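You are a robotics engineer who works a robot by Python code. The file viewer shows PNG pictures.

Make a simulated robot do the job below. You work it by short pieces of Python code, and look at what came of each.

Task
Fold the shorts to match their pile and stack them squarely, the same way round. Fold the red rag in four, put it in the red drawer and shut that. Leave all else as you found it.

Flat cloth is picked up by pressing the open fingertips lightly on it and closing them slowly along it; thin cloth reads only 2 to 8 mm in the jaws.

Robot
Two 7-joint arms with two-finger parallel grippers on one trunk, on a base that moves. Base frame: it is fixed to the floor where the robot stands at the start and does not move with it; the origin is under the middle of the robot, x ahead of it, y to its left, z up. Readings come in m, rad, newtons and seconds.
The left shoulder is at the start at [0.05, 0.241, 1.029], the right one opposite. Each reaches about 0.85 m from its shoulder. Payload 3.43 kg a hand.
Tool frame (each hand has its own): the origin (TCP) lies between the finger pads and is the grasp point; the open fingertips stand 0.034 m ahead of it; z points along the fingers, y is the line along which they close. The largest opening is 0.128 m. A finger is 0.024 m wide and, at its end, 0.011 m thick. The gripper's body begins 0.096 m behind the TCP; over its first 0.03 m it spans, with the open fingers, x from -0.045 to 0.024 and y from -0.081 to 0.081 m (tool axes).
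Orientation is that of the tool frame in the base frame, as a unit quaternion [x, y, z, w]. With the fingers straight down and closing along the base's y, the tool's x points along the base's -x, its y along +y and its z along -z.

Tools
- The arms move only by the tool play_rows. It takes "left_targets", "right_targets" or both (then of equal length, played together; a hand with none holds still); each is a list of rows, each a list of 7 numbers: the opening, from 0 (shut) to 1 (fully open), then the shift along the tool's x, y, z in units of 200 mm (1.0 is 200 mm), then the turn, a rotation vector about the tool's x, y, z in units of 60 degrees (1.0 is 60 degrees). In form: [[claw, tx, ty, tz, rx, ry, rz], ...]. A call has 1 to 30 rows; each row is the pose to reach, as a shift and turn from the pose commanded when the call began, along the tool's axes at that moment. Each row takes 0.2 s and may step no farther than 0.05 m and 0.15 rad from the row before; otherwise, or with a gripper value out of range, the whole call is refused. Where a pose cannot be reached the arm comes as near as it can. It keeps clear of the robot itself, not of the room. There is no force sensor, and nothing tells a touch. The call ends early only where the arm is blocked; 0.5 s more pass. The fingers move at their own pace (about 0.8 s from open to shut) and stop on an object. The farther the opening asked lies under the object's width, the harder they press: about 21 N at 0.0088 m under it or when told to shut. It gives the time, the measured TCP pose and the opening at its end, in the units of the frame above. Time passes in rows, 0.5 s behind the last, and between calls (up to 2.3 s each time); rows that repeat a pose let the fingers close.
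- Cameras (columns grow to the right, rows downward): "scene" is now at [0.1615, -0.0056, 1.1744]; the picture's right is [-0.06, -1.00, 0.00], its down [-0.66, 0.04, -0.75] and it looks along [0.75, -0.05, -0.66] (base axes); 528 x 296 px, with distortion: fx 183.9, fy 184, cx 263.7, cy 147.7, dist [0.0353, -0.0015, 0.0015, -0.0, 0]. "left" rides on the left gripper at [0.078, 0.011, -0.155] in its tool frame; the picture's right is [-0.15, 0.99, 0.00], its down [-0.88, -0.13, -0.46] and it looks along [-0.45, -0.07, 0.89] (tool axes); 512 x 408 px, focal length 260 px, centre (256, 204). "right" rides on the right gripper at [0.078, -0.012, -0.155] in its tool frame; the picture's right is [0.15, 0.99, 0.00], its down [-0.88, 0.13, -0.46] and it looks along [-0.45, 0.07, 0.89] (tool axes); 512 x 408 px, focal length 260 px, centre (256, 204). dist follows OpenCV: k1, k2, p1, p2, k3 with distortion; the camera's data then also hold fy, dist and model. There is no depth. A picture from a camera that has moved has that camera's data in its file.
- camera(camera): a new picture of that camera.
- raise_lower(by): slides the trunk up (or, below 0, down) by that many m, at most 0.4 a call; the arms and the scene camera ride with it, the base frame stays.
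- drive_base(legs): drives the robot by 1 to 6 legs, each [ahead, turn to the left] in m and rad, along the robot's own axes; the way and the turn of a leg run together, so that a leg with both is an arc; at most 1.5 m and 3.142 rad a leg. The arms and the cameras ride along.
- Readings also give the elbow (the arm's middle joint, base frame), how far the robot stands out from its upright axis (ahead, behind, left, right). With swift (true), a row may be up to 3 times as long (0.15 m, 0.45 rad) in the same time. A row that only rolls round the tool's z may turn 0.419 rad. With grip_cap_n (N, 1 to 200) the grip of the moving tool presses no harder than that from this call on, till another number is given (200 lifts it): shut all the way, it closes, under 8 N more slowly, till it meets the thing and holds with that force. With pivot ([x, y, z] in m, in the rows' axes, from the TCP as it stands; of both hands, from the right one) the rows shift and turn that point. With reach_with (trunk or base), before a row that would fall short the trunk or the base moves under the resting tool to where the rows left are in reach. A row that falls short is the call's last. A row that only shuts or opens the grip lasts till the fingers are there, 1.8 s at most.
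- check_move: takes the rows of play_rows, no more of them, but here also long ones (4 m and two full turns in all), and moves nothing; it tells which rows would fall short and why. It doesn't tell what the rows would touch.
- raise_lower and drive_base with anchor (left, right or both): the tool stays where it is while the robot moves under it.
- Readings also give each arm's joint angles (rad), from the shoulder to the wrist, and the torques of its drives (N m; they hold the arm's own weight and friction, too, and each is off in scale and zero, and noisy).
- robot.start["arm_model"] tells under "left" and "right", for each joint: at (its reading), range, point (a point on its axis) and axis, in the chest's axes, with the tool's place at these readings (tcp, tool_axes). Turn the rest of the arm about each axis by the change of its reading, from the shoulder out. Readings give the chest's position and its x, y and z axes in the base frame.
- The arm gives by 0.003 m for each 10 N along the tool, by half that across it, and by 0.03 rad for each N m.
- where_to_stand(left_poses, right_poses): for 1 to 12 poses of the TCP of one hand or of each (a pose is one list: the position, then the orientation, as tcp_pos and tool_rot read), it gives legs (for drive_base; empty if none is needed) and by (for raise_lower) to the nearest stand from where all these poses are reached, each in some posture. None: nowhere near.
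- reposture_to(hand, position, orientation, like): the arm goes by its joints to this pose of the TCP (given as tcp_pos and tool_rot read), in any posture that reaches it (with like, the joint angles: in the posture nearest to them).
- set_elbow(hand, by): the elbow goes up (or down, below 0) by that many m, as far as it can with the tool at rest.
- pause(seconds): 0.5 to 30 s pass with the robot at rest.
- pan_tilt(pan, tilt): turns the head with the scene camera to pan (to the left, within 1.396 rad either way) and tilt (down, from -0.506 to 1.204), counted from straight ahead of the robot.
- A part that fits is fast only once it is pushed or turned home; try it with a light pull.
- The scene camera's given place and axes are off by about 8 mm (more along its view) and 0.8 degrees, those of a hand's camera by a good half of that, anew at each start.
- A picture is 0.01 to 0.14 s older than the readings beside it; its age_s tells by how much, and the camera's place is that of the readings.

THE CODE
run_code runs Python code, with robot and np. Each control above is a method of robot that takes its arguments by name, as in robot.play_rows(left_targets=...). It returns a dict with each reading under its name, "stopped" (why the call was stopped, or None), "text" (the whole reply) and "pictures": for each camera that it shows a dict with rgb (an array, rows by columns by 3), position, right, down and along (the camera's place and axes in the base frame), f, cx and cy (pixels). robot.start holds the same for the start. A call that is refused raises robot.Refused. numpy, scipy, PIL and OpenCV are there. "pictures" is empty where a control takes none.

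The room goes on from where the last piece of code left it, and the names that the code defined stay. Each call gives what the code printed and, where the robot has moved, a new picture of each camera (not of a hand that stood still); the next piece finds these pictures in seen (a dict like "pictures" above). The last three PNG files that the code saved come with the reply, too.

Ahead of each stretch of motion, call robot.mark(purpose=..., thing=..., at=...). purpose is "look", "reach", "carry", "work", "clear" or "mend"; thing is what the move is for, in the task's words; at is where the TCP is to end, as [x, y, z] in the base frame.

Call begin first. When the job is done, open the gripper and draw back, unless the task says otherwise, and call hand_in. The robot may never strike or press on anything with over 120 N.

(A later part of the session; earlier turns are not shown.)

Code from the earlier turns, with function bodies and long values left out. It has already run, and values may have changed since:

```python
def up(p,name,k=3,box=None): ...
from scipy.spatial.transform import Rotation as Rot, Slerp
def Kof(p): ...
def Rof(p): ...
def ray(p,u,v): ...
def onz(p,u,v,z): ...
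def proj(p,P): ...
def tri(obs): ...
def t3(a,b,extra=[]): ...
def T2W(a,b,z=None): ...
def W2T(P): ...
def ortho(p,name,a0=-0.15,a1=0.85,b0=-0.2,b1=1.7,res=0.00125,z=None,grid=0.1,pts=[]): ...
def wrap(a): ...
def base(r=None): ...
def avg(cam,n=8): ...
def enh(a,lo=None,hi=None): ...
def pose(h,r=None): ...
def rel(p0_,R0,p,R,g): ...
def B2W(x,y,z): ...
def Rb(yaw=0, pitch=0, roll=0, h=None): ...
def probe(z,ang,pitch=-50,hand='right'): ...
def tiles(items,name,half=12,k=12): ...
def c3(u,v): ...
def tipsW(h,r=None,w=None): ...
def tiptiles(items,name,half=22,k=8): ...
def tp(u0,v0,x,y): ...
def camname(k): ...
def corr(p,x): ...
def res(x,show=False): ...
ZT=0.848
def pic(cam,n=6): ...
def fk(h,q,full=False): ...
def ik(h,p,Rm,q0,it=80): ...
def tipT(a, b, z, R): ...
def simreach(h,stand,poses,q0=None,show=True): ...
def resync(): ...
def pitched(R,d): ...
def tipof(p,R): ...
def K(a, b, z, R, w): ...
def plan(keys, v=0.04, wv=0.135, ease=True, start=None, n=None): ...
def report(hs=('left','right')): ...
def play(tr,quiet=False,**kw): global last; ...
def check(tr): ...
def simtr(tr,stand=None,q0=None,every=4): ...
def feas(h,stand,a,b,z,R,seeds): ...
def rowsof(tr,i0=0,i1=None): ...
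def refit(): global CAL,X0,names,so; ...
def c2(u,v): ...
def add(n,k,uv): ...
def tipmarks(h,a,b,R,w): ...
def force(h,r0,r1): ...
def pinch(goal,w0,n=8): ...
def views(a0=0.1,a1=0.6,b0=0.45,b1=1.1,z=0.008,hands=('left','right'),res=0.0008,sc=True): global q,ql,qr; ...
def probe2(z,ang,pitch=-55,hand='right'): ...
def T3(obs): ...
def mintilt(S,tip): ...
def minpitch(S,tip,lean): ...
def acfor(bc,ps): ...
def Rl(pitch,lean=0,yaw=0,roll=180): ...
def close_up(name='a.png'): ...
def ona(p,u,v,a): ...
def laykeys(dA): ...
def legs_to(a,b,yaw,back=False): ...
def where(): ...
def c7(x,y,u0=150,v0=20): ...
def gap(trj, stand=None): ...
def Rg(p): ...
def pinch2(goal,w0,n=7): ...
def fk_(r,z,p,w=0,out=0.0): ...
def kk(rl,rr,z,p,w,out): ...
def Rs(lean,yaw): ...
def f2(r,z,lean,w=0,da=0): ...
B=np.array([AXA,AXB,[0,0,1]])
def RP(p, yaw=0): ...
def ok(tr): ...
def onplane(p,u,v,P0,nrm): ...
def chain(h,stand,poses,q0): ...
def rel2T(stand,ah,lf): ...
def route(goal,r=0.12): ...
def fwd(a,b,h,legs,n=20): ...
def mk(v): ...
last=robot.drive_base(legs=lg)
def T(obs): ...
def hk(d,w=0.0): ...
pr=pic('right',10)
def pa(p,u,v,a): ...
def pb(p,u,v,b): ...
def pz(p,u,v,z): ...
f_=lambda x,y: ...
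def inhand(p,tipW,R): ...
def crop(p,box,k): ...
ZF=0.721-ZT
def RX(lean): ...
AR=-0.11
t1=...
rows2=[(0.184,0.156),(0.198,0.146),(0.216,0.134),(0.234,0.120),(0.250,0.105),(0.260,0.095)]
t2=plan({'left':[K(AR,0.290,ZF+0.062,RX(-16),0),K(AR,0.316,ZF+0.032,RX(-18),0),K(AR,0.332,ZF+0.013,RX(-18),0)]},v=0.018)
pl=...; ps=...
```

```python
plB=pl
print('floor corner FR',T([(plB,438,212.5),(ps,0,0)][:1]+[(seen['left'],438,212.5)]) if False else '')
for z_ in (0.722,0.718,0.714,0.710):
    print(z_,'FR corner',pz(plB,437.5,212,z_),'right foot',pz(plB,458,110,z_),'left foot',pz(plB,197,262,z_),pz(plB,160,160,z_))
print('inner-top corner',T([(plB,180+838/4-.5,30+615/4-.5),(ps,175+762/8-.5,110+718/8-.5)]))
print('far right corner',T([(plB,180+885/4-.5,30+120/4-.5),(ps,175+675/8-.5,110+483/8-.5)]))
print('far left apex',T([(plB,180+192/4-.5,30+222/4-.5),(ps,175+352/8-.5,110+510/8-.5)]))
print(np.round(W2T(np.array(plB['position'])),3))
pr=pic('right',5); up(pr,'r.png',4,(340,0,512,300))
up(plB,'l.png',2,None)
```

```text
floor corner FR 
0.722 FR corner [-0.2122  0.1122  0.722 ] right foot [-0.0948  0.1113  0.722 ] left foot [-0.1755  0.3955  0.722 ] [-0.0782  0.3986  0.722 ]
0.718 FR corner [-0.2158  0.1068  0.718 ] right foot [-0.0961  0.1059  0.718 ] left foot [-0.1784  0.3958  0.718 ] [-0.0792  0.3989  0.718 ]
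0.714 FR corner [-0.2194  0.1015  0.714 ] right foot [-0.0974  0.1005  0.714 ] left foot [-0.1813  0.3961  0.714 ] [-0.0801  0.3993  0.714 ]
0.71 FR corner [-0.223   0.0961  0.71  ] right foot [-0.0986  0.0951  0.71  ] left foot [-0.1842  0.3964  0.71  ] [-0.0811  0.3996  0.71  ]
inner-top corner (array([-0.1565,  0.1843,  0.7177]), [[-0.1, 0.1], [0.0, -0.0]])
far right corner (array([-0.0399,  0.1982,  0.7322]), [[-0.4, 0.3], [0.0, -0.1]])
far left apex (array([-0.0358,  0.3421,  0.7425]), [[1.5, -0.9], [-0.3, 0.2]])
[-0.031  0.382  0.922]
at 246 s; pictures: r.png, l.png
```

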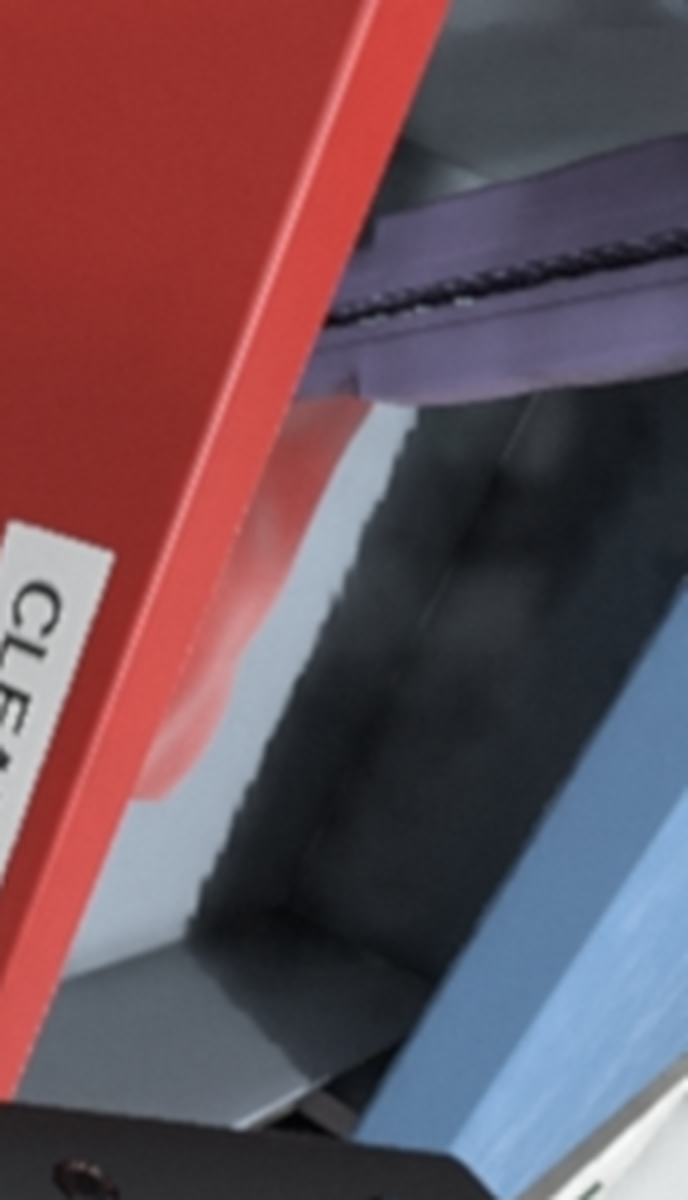

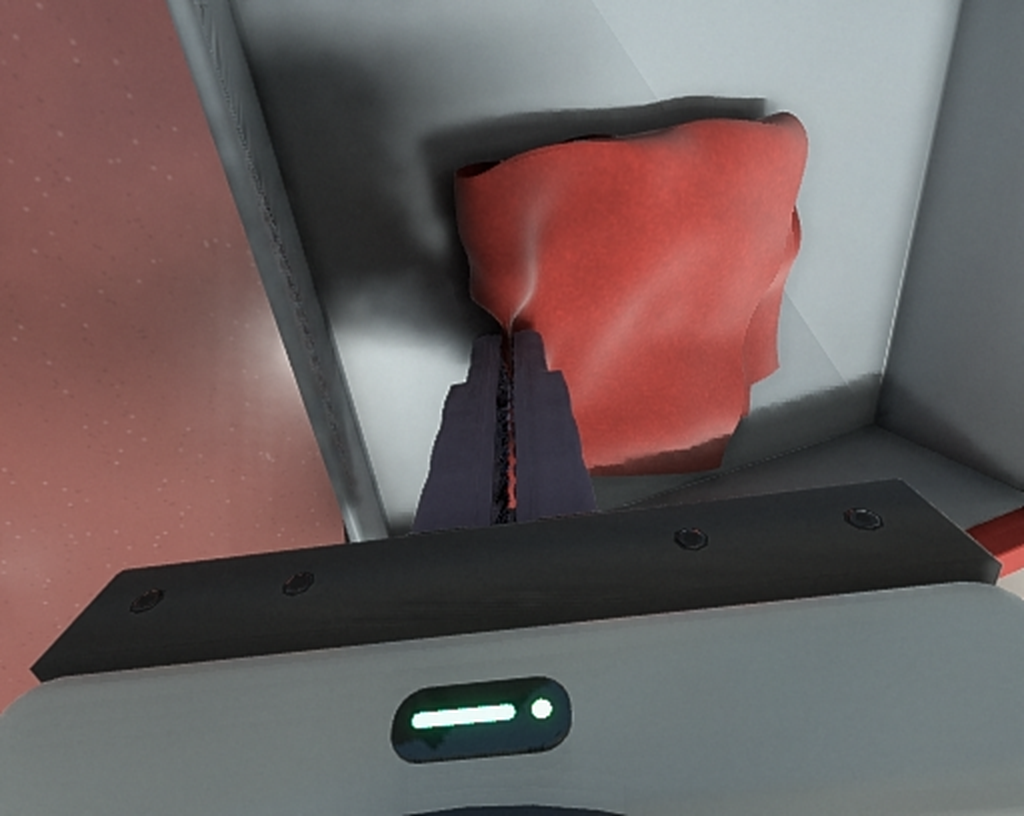

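```python
ZF=0.715-ZT
RE=Rot.from_euler('z',np.radians(10))*RX(-19)
t3=plan({'left':[K(AR+0.002,0.315,ZF+0.012,RE,0)]},n=5)
if ok(t3):
    robot.mark(purpose="carry",thing="red rag: set its fold down in the drawer",at=[float(x) for x in tipT(AR+0.002,0.315,ZF+0.012,RE)])
    r1=dict(last); play(t3); print(force('left',r1,last))
    ps=pic('scene',10); pl=pic('left',6)
    up(ps,'s.png',8,(175,110,325,240)); up(pl,'l.png',4,(180,30,460,280))
    ortho(pl,'o.png',-0.25,0.03,0.10,0.38,0.0003,0.720,0.02)
```

```text
5 rows: every row is in reach
left tip [-0.1079  0.3156 -0.1206] cmd [-0.108  0.315 -0.121] open 0.0036 rot err 0.005 
   q [1.414, 0.695, -1.752, 1.625, -1.621, 0.977, 1.292] 
   tau [12.32, -0.13, 5.35, 0.77, 0.06, -0.55, 0.07]
(array([-0.4,  1.2,  1.4]), np.float64(0.7))
at 247 s; pictures: scene, left, s.png, l.png, o.png
```

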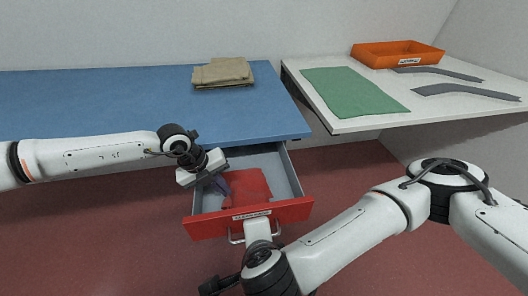

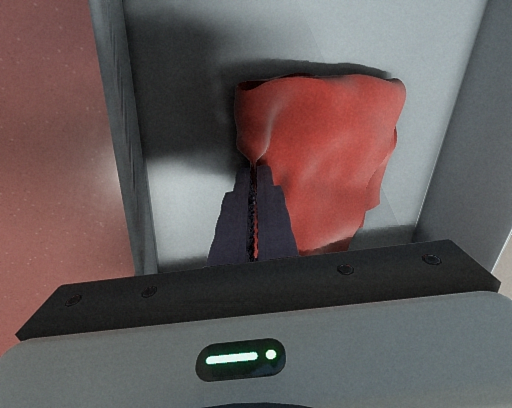

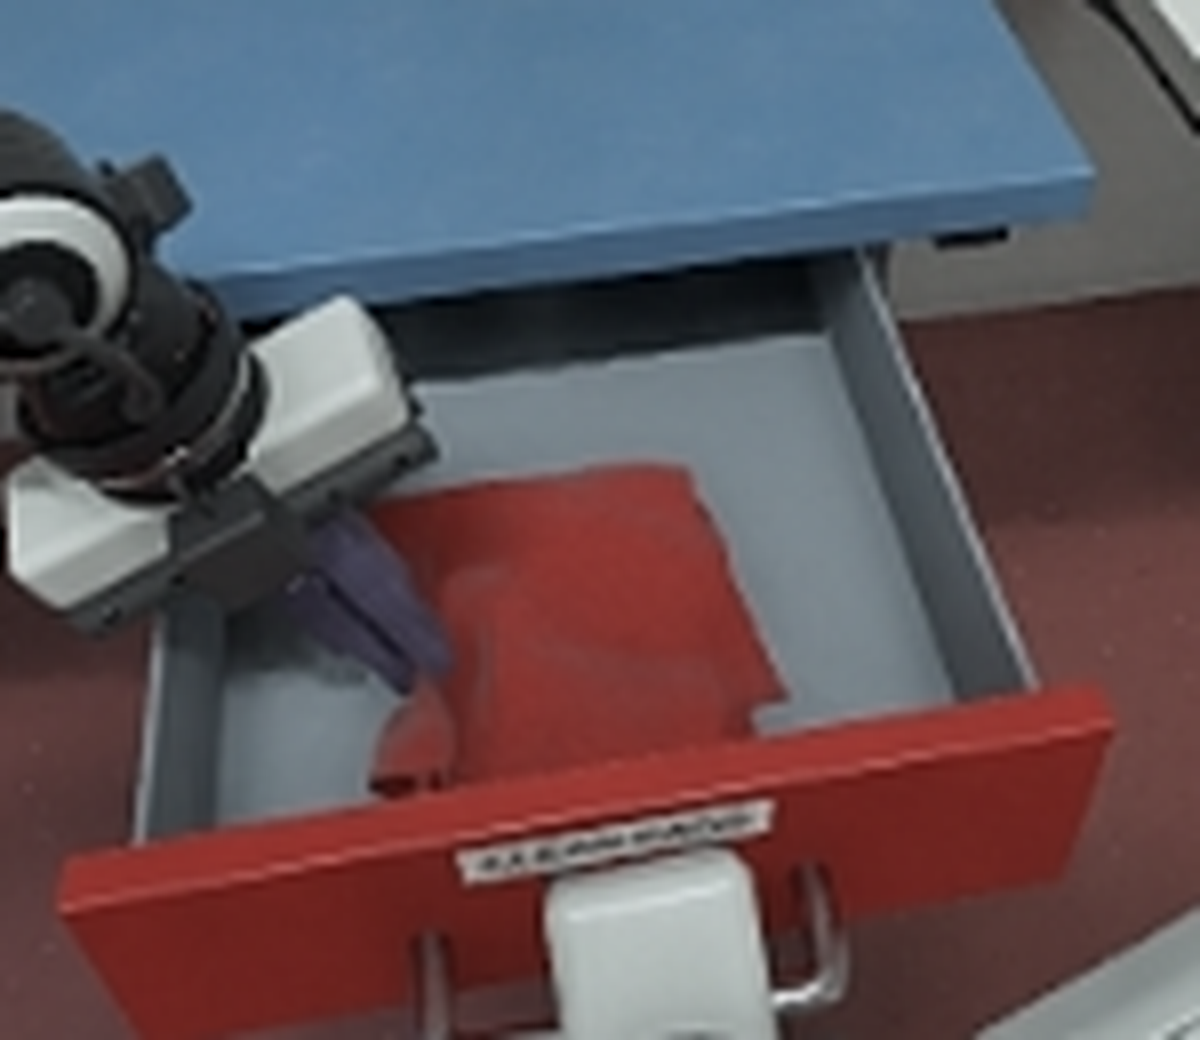

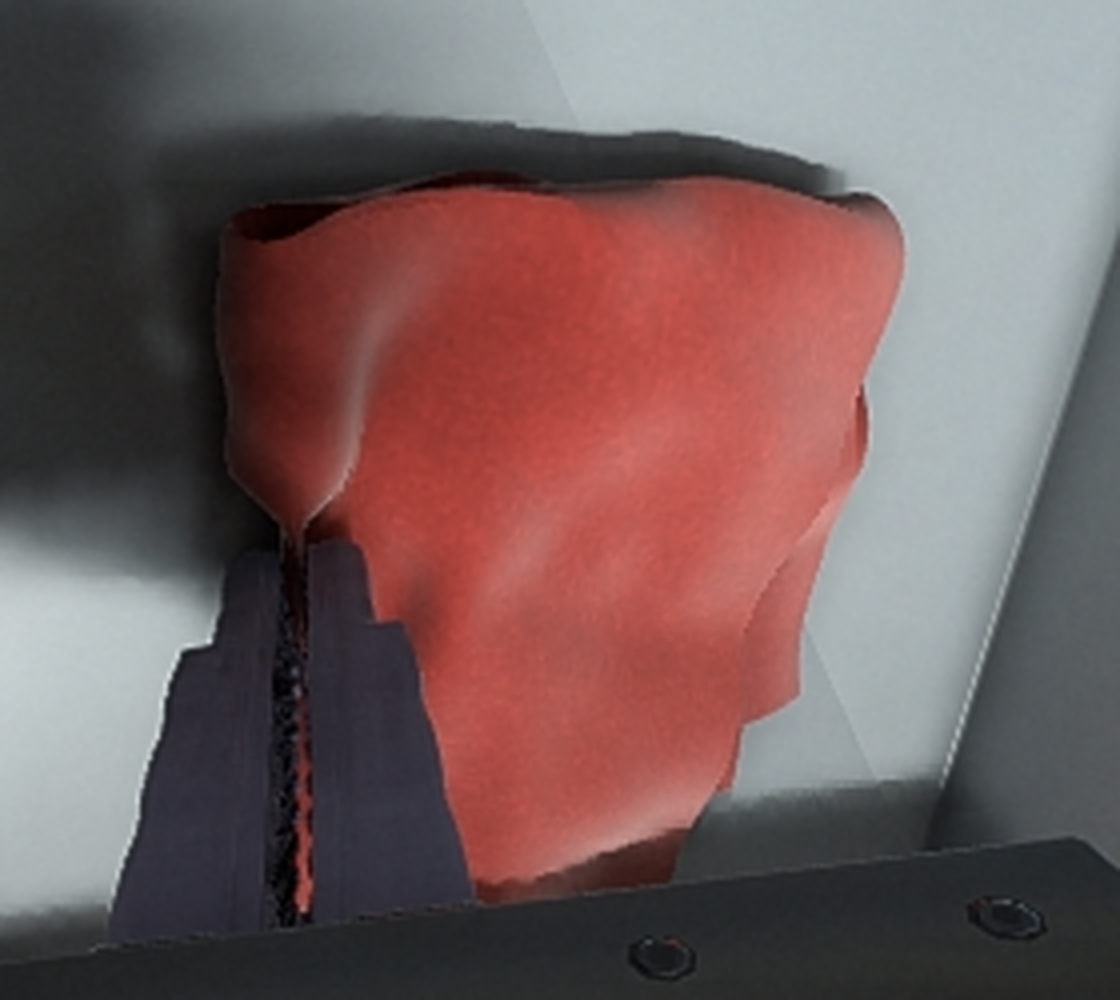

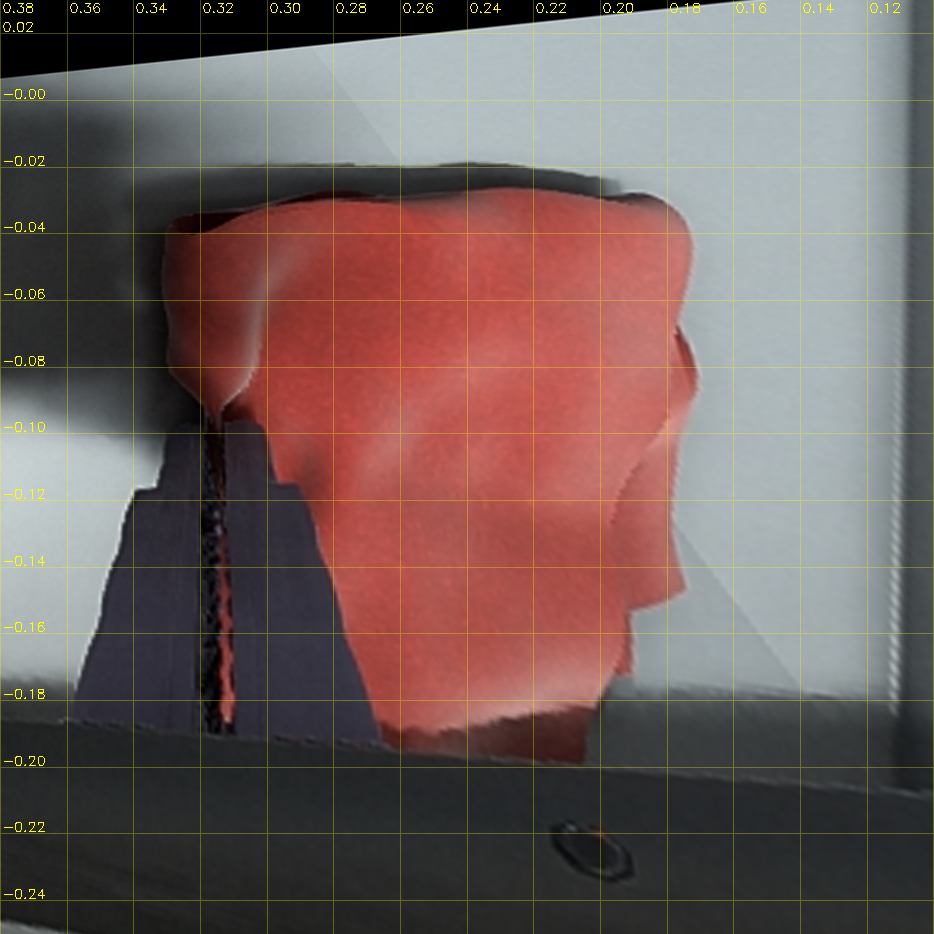

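```python
robot.mark(purpose="clear",thing="red rag",at=[float(x) for x in tipT(-0.135,0.335,ZF+0.10,RX(-10))])
t4={'left':[(tipT(AR+0.002,0.318,ZF+0.0135,RE),RE,0.010/0.128),(tipT(AR+0.002,0.322,ZF+0.015,RE),RE,0.020/0.128),(tipT(AR+0.002,0.325,ZF+0.017,RE),RE,0.026/0.128)]}
RE2=Rot.from_euler('z',np.radians(5))*RX(-15)
for (a_,b_,z_,R_) in [(-0.109,0.329,0.025,RE),(-0.111,0.334,0.040,RE),(-0.117,0.338,0.060,RE2),(-0.126,0.338,0.082,RE2),(-0.135,0.335,0.10,RX(-10))]:
    t4['left'].append((tipT(a_,b_,ZF+z_,R_),R_,0.028/0.128))
if ok(t4):
    play(t4)
    ps=pic('scene',10); pl=pic('left',6)
    up(ps,'s.png',8,(175,110,325,240)); up(pl,'l.png',4,(190,20,450,250))
    ortho(pl,'o.png',-0.25,0.03,0.10,0.38,0.0003,0.722,0.02)
```

```text
8 rows: every row is in reach
left tip [-0.1348  0.3343 -0.0339] cmd [-0.135  0.335 -0.033] open 0.0279 rot err 0.005 
   q [1.625, 0.686, -1.731, 1.719, -1.482, 1.276, 1.208] 
   tau [12.7, -0.68, 5.55, -0.16, 0.1, -0.38, 0.01]
at 250 s; pictures: scene, left, s.png, l.png, o.png
```

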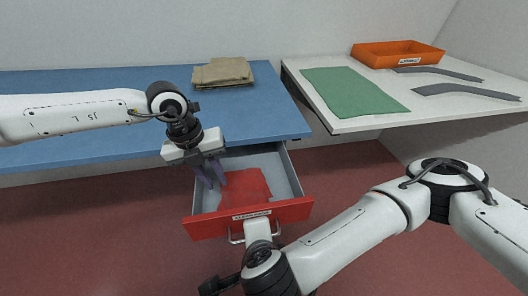

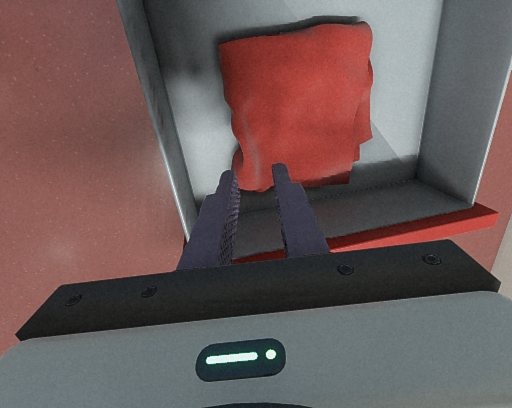

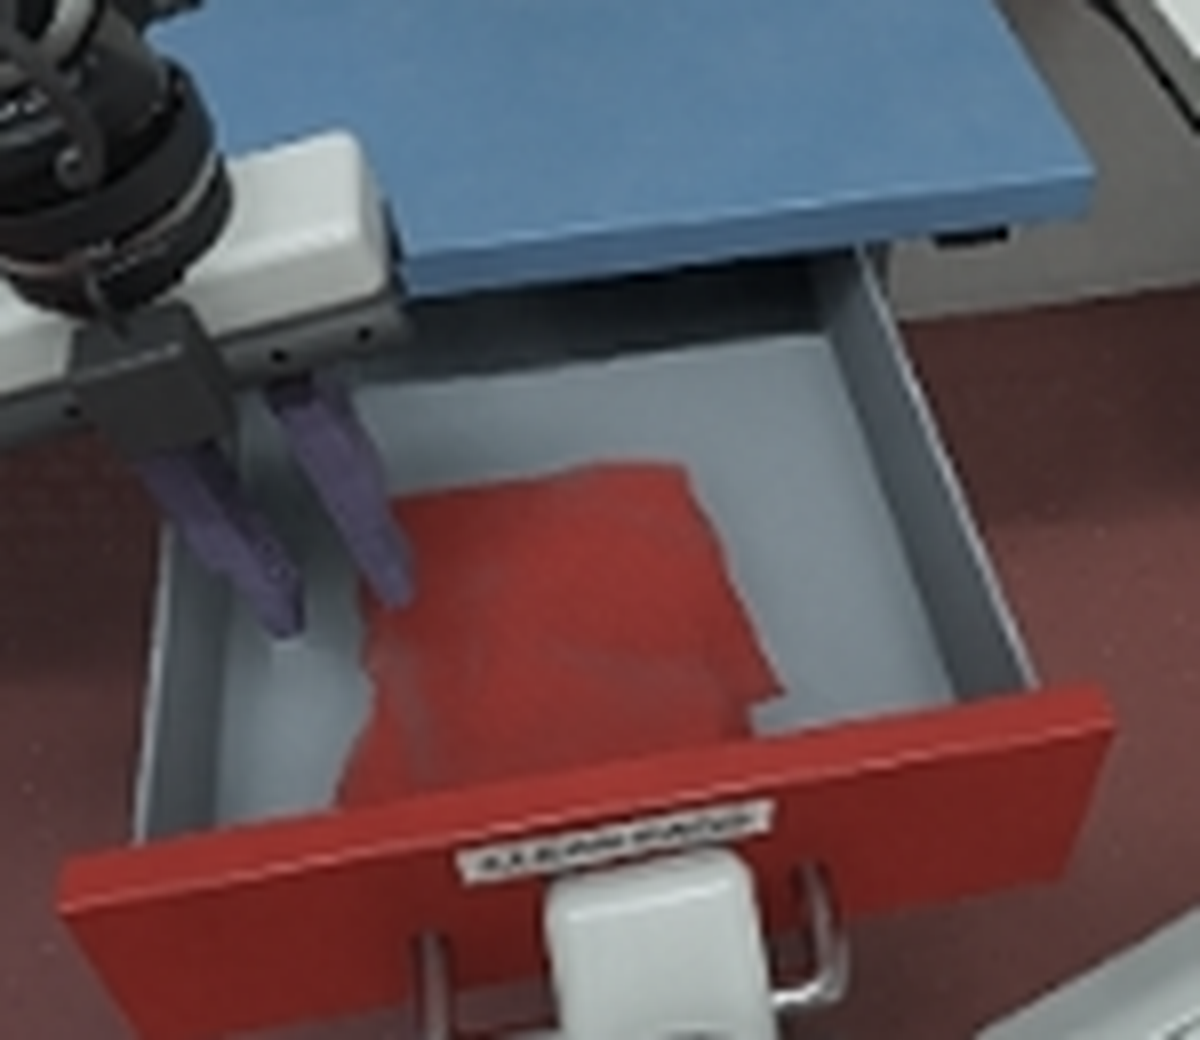

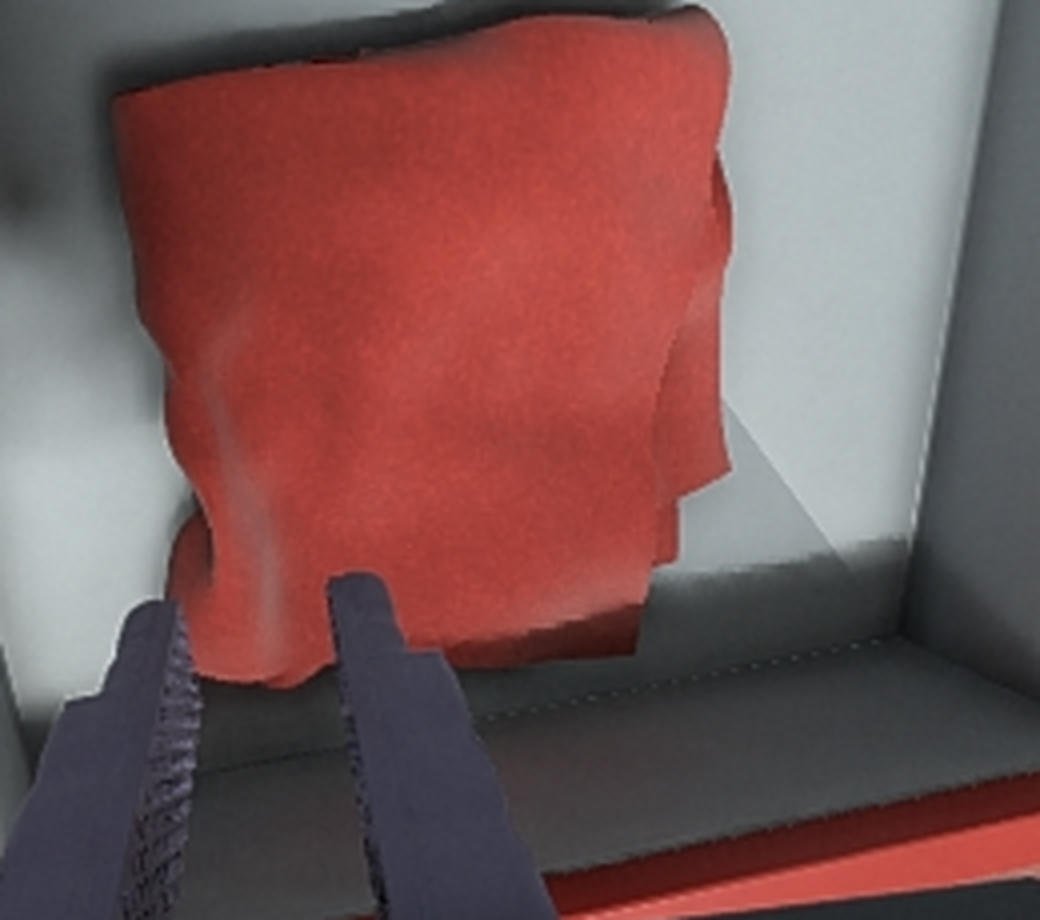

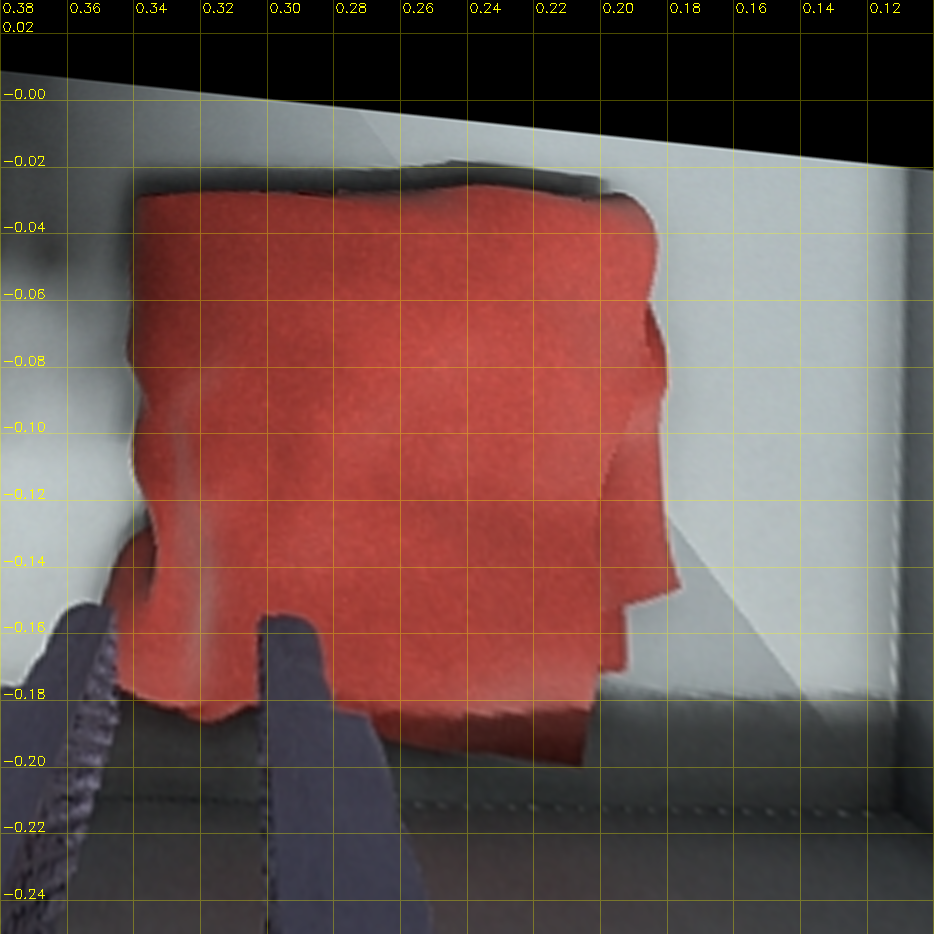

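```python
plC=pl; psC=ps
def two(near,far,zn,zf):
    # fingertip centres (a,b) and their heights (table z); returns key for the left hand
    Pn=T2W(near[0],near[1],ZT+zn); Pf=T2W(far[0],far[1],ZT+zf)
    d=Pf-Pn; L=np.linalg.norm(d); y_=-d/L
    z_=np.array([0,0,-1.]); z_-=y_*(z_@y_); z_/=np.linalg.norm(z_); x_=np.cross(y_,z_)
    R_=Rot.from_matrix(np.array([x_,y_,z_]).T); m_=W2T((Pn+Pf)/2)
    return K(m_[0],m_[1],m_[2]-ZT,R_,L-0.011)
NF=(-0.140,0.175); F0=(-0.084,0.200); F1=(-0.046,0.196)
kh=two(NF,F0,ZF+0.032,ZF+0.038)
print(np.round(B@kh[1].as_matrix(),2),kh[2]*0.128)
t5=plan({'left':[K(-0.125,0.27,ZF+0.085,Rot.from_euler('z',np.radians(-32))*RX(-5),0.04),kh]},v=0.03)
print(len(t5['left']))
if ok(t5):
    robot.mark(purpose="mend",thing="red rag: bring its loose corners together",at=[float(x) for x in tipT(-0.112,0.1875,ZF+0.003,kh[1])])
    play(t5)
    ps=pic('scene',10); pl=pic('left',6)
    up(pl,'l.png',3,(60,20,460,300))
    ortho(pl,'o.png',-0.25,0.03,0.10,0.38,0.0003,0.717,0.02)
```

```text
[[ 0.41 -0.91  0.09]
 [-0.91 -0.41  0.04]
 [ 0.   -0.1  -1.  ]] 0.050619802012015574
11
11 rows: every row is in reach
left tip [-0.1113  0.1873 -0.0984] cmd [-0.112   0.1875 -0.098 ] open 0.054 rot err 0.003 
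   q [1.517, 0.017, -1.805, 1.11, -1.609, 1.349, 0.155] 
   tau [14.4, -1.42, 4.6, -0.05, 0.06, 0.02, -0.05]
at 253 s; pictures: scene, left, l.png, o.png
```

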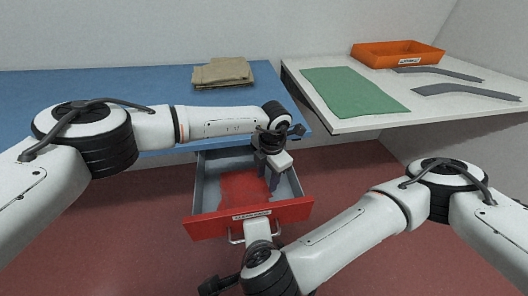

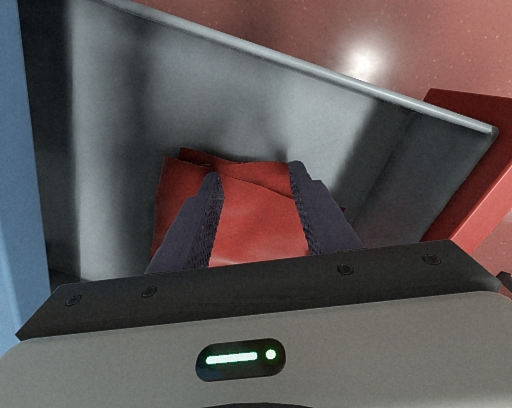

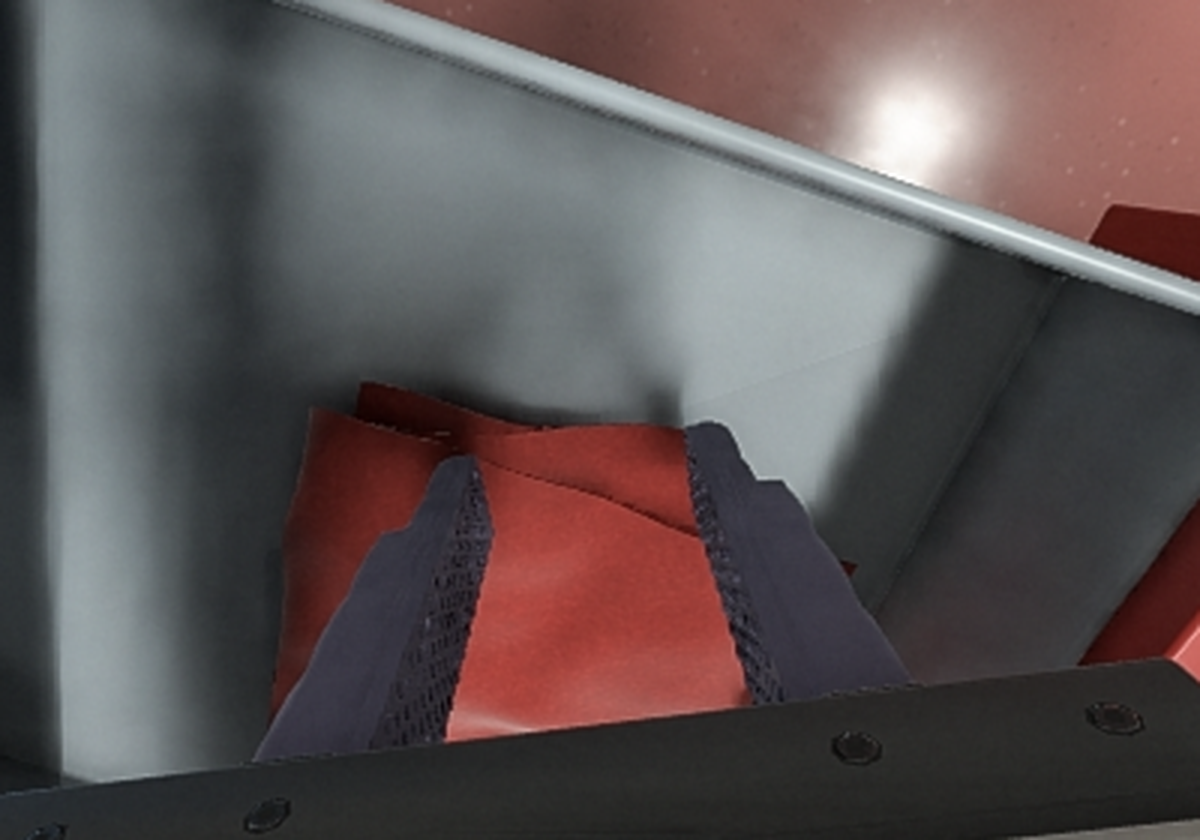

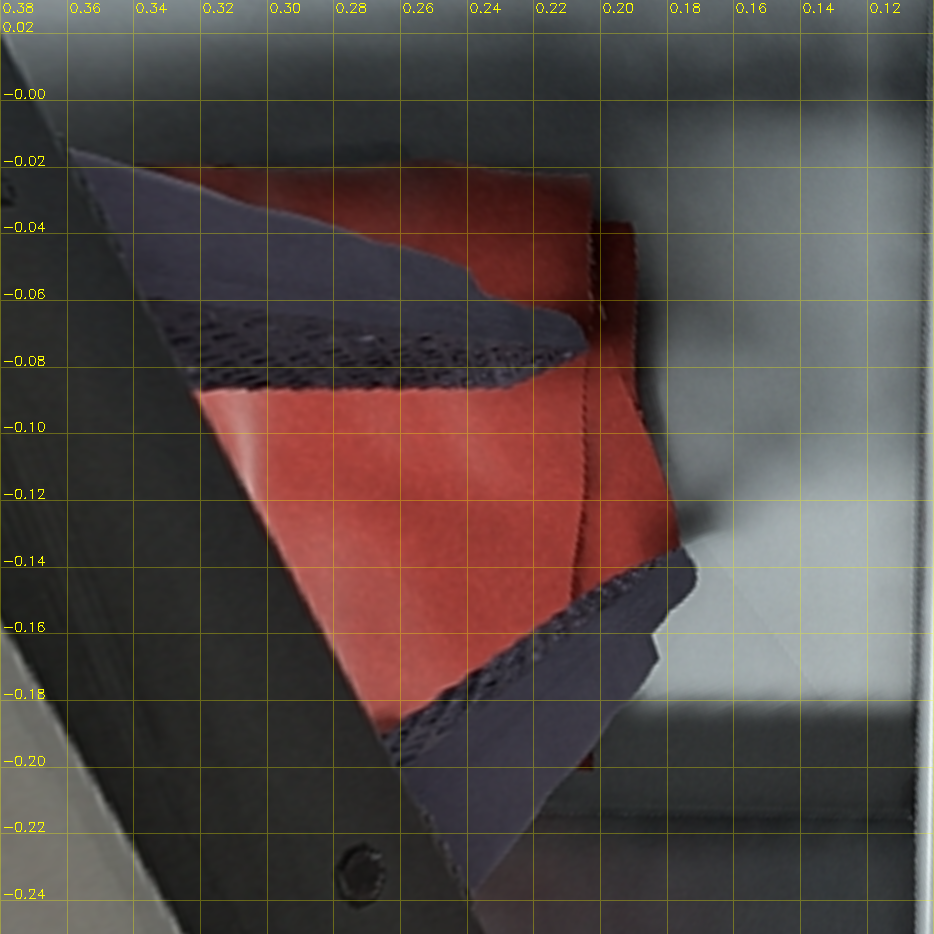

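```python
zn=0.7157-ZT; zf=zn+0.0065
NF=(-0.138,0.176); F0=np.array((-0.086,0.207)); F1=np.array((-0.047,0.205))
t6=plan({'left':[two(NF,F0,zn+0.012,zf+0.012),two(NF,F0,zn,zf)]},n=5)
n=8
for i in range(1,n+2):
    fa=min(max((i-0.5)/n,0),1); fg=min(i/n,1)
    ka=two(NF,F0+(F1-F0)*fa,zn,zf); kg=two(NF,F0+(F1-F0)*fg,zn,zf)
    t6['left'].append((ka[0]-ka[1].apply([0,0,0.034]),ka[1],kg[2]))
print(np.round(t6['left'][4][0]-t6['left'][5][0],4),[round(float(t[2])*0.128,3) for t in t6['left']])
if ok(t6):
    r1=dict(last); play(t6); print(force('left',r1,last))
    ps=pic('scene',10); pl=pic('left',6)
    up(ps,'s.png',8,(175,110,325,240))
    up(pl,'l.png',3,(60,20,460,300))
    ortho(pl,'o.png',-0.25,0.03,0.10,0.38,0.0003,0.720,0.02)
```

```text
[-0.0012  0.0005 -0.    ] [0.05, 0.05, 0.05, 0.05, 0.05, 0.054, 0.058, 0.062, 0.067, 0.071, 0.076, 0.08, 0.085, 0.085]
14 rows: every row is in reach
left tip [-0.0926  0.1892 -0.1261] cmd [-0.0925  0.1905 -0.129 ] open 0.084 rot err 0.007 
   q [1.452, -0.007, -1.803, 0.962, -1.6, 1.304, -0.072] 
   tau [11.9, -0.95, 2.85, 0.05, -0.06, -0.37, 0.06]
(array([-1.2,  0.1,  6.2]), np.float64(5.4))
at 256 s; pictures: scene, left, s.png, l.png, o.png
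```

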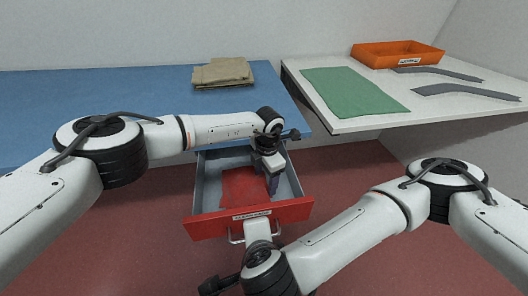

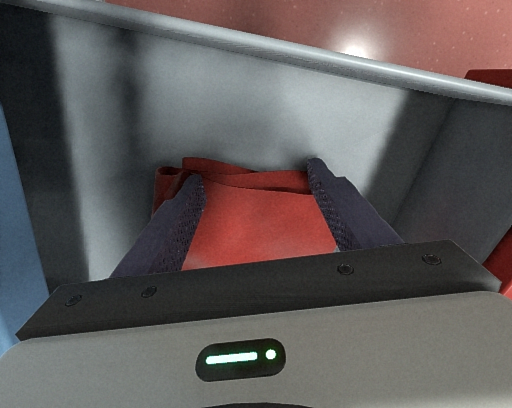

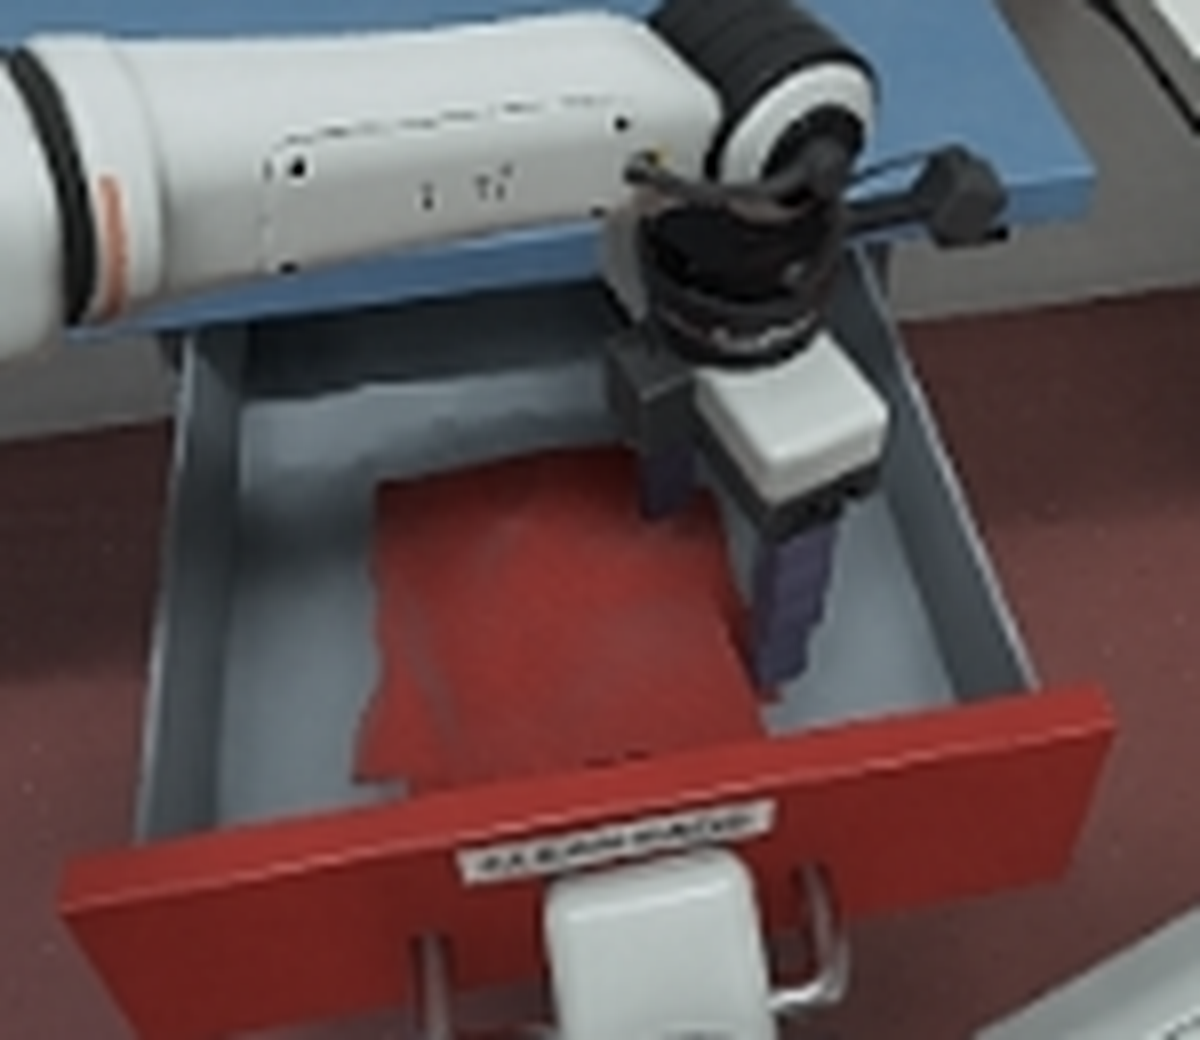

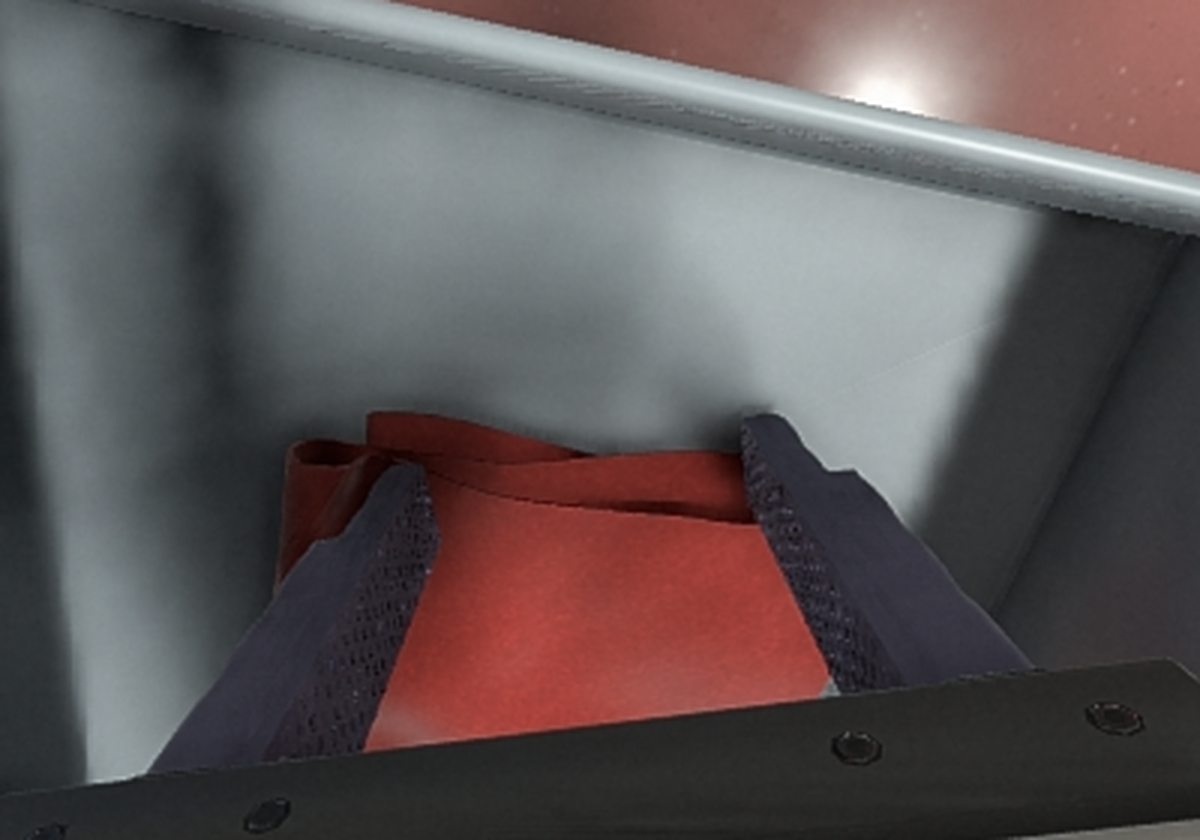

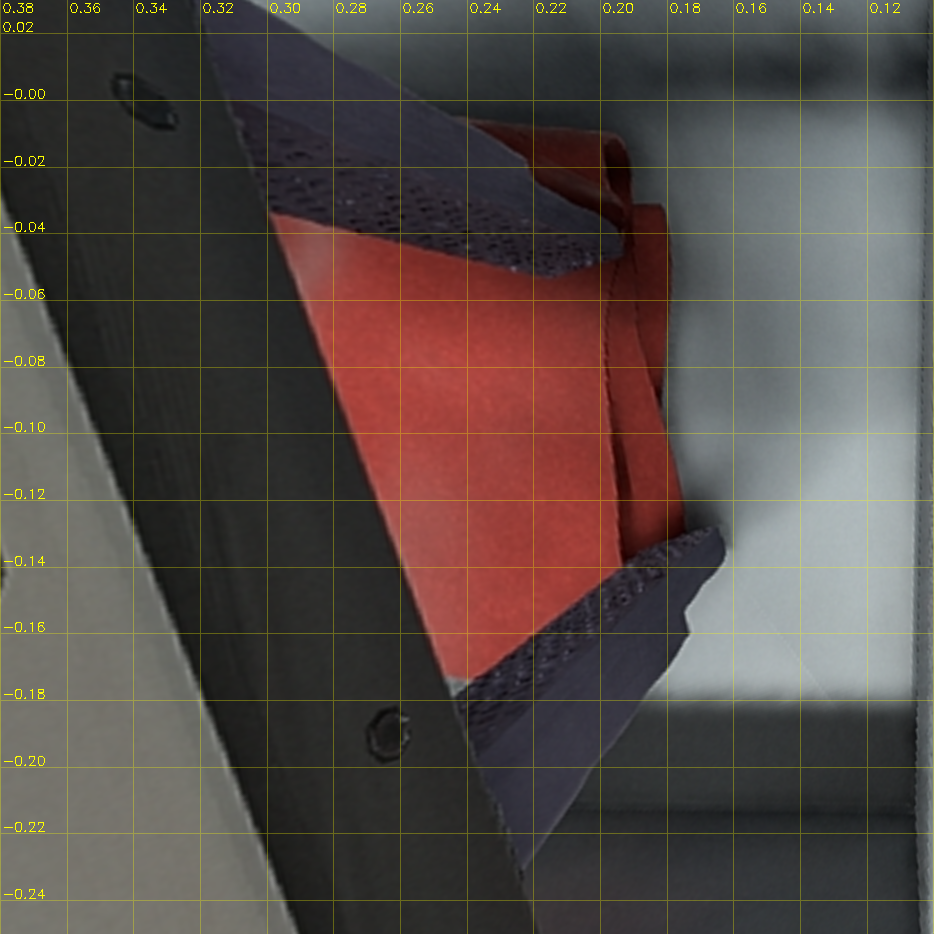

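```python
ke=two(NF,F1,zn,zf); Rk=ke[1]
RO=Rot.from_euler('z',np.radians(-62))*RX(0)
t7=plan({'left':[K(-0.093,0.191,ZF+0.025,Rk,0.085),K(-0.100,0.205,ZF+0.07,Rk,0.09),K(-0.115,0.25,ZF+0.125,RO,0.10)]},v=0.03)
if ok(t7):
    robot.mark(purpose="clear",thing="red rag",at=[float(x) for x in tipT(-0.115,0.25,ZF+0.125,RO)])
    play(t7)
    ps=pic('scene',12); pl=pic('left',6)
    up(ps,'s.png',8,(175,110,325,240))
    up(pl,'l.png',4,(130,40,400,270))
    ortho(pl,'o.png',-0.25,0.03,0.10,0.38,0.0003,0.723,0.02)
```

```text
7 rows: every row is in reach
left tip [-0.1152  0.2497 -0.0082] cmd [-0.115  0.25  -0.008] open 0.1034 rot err 0.007 
   q [1.665, 0.269, -1.716, 1.344, -1.456, 1.47, 0.178] 
   tau [14.65, -0.28, 5.24, -0.22, 0.11, -0.11, 0.08]
at 259 s; pictures: scene, left, s.png, l.png, o.png
```

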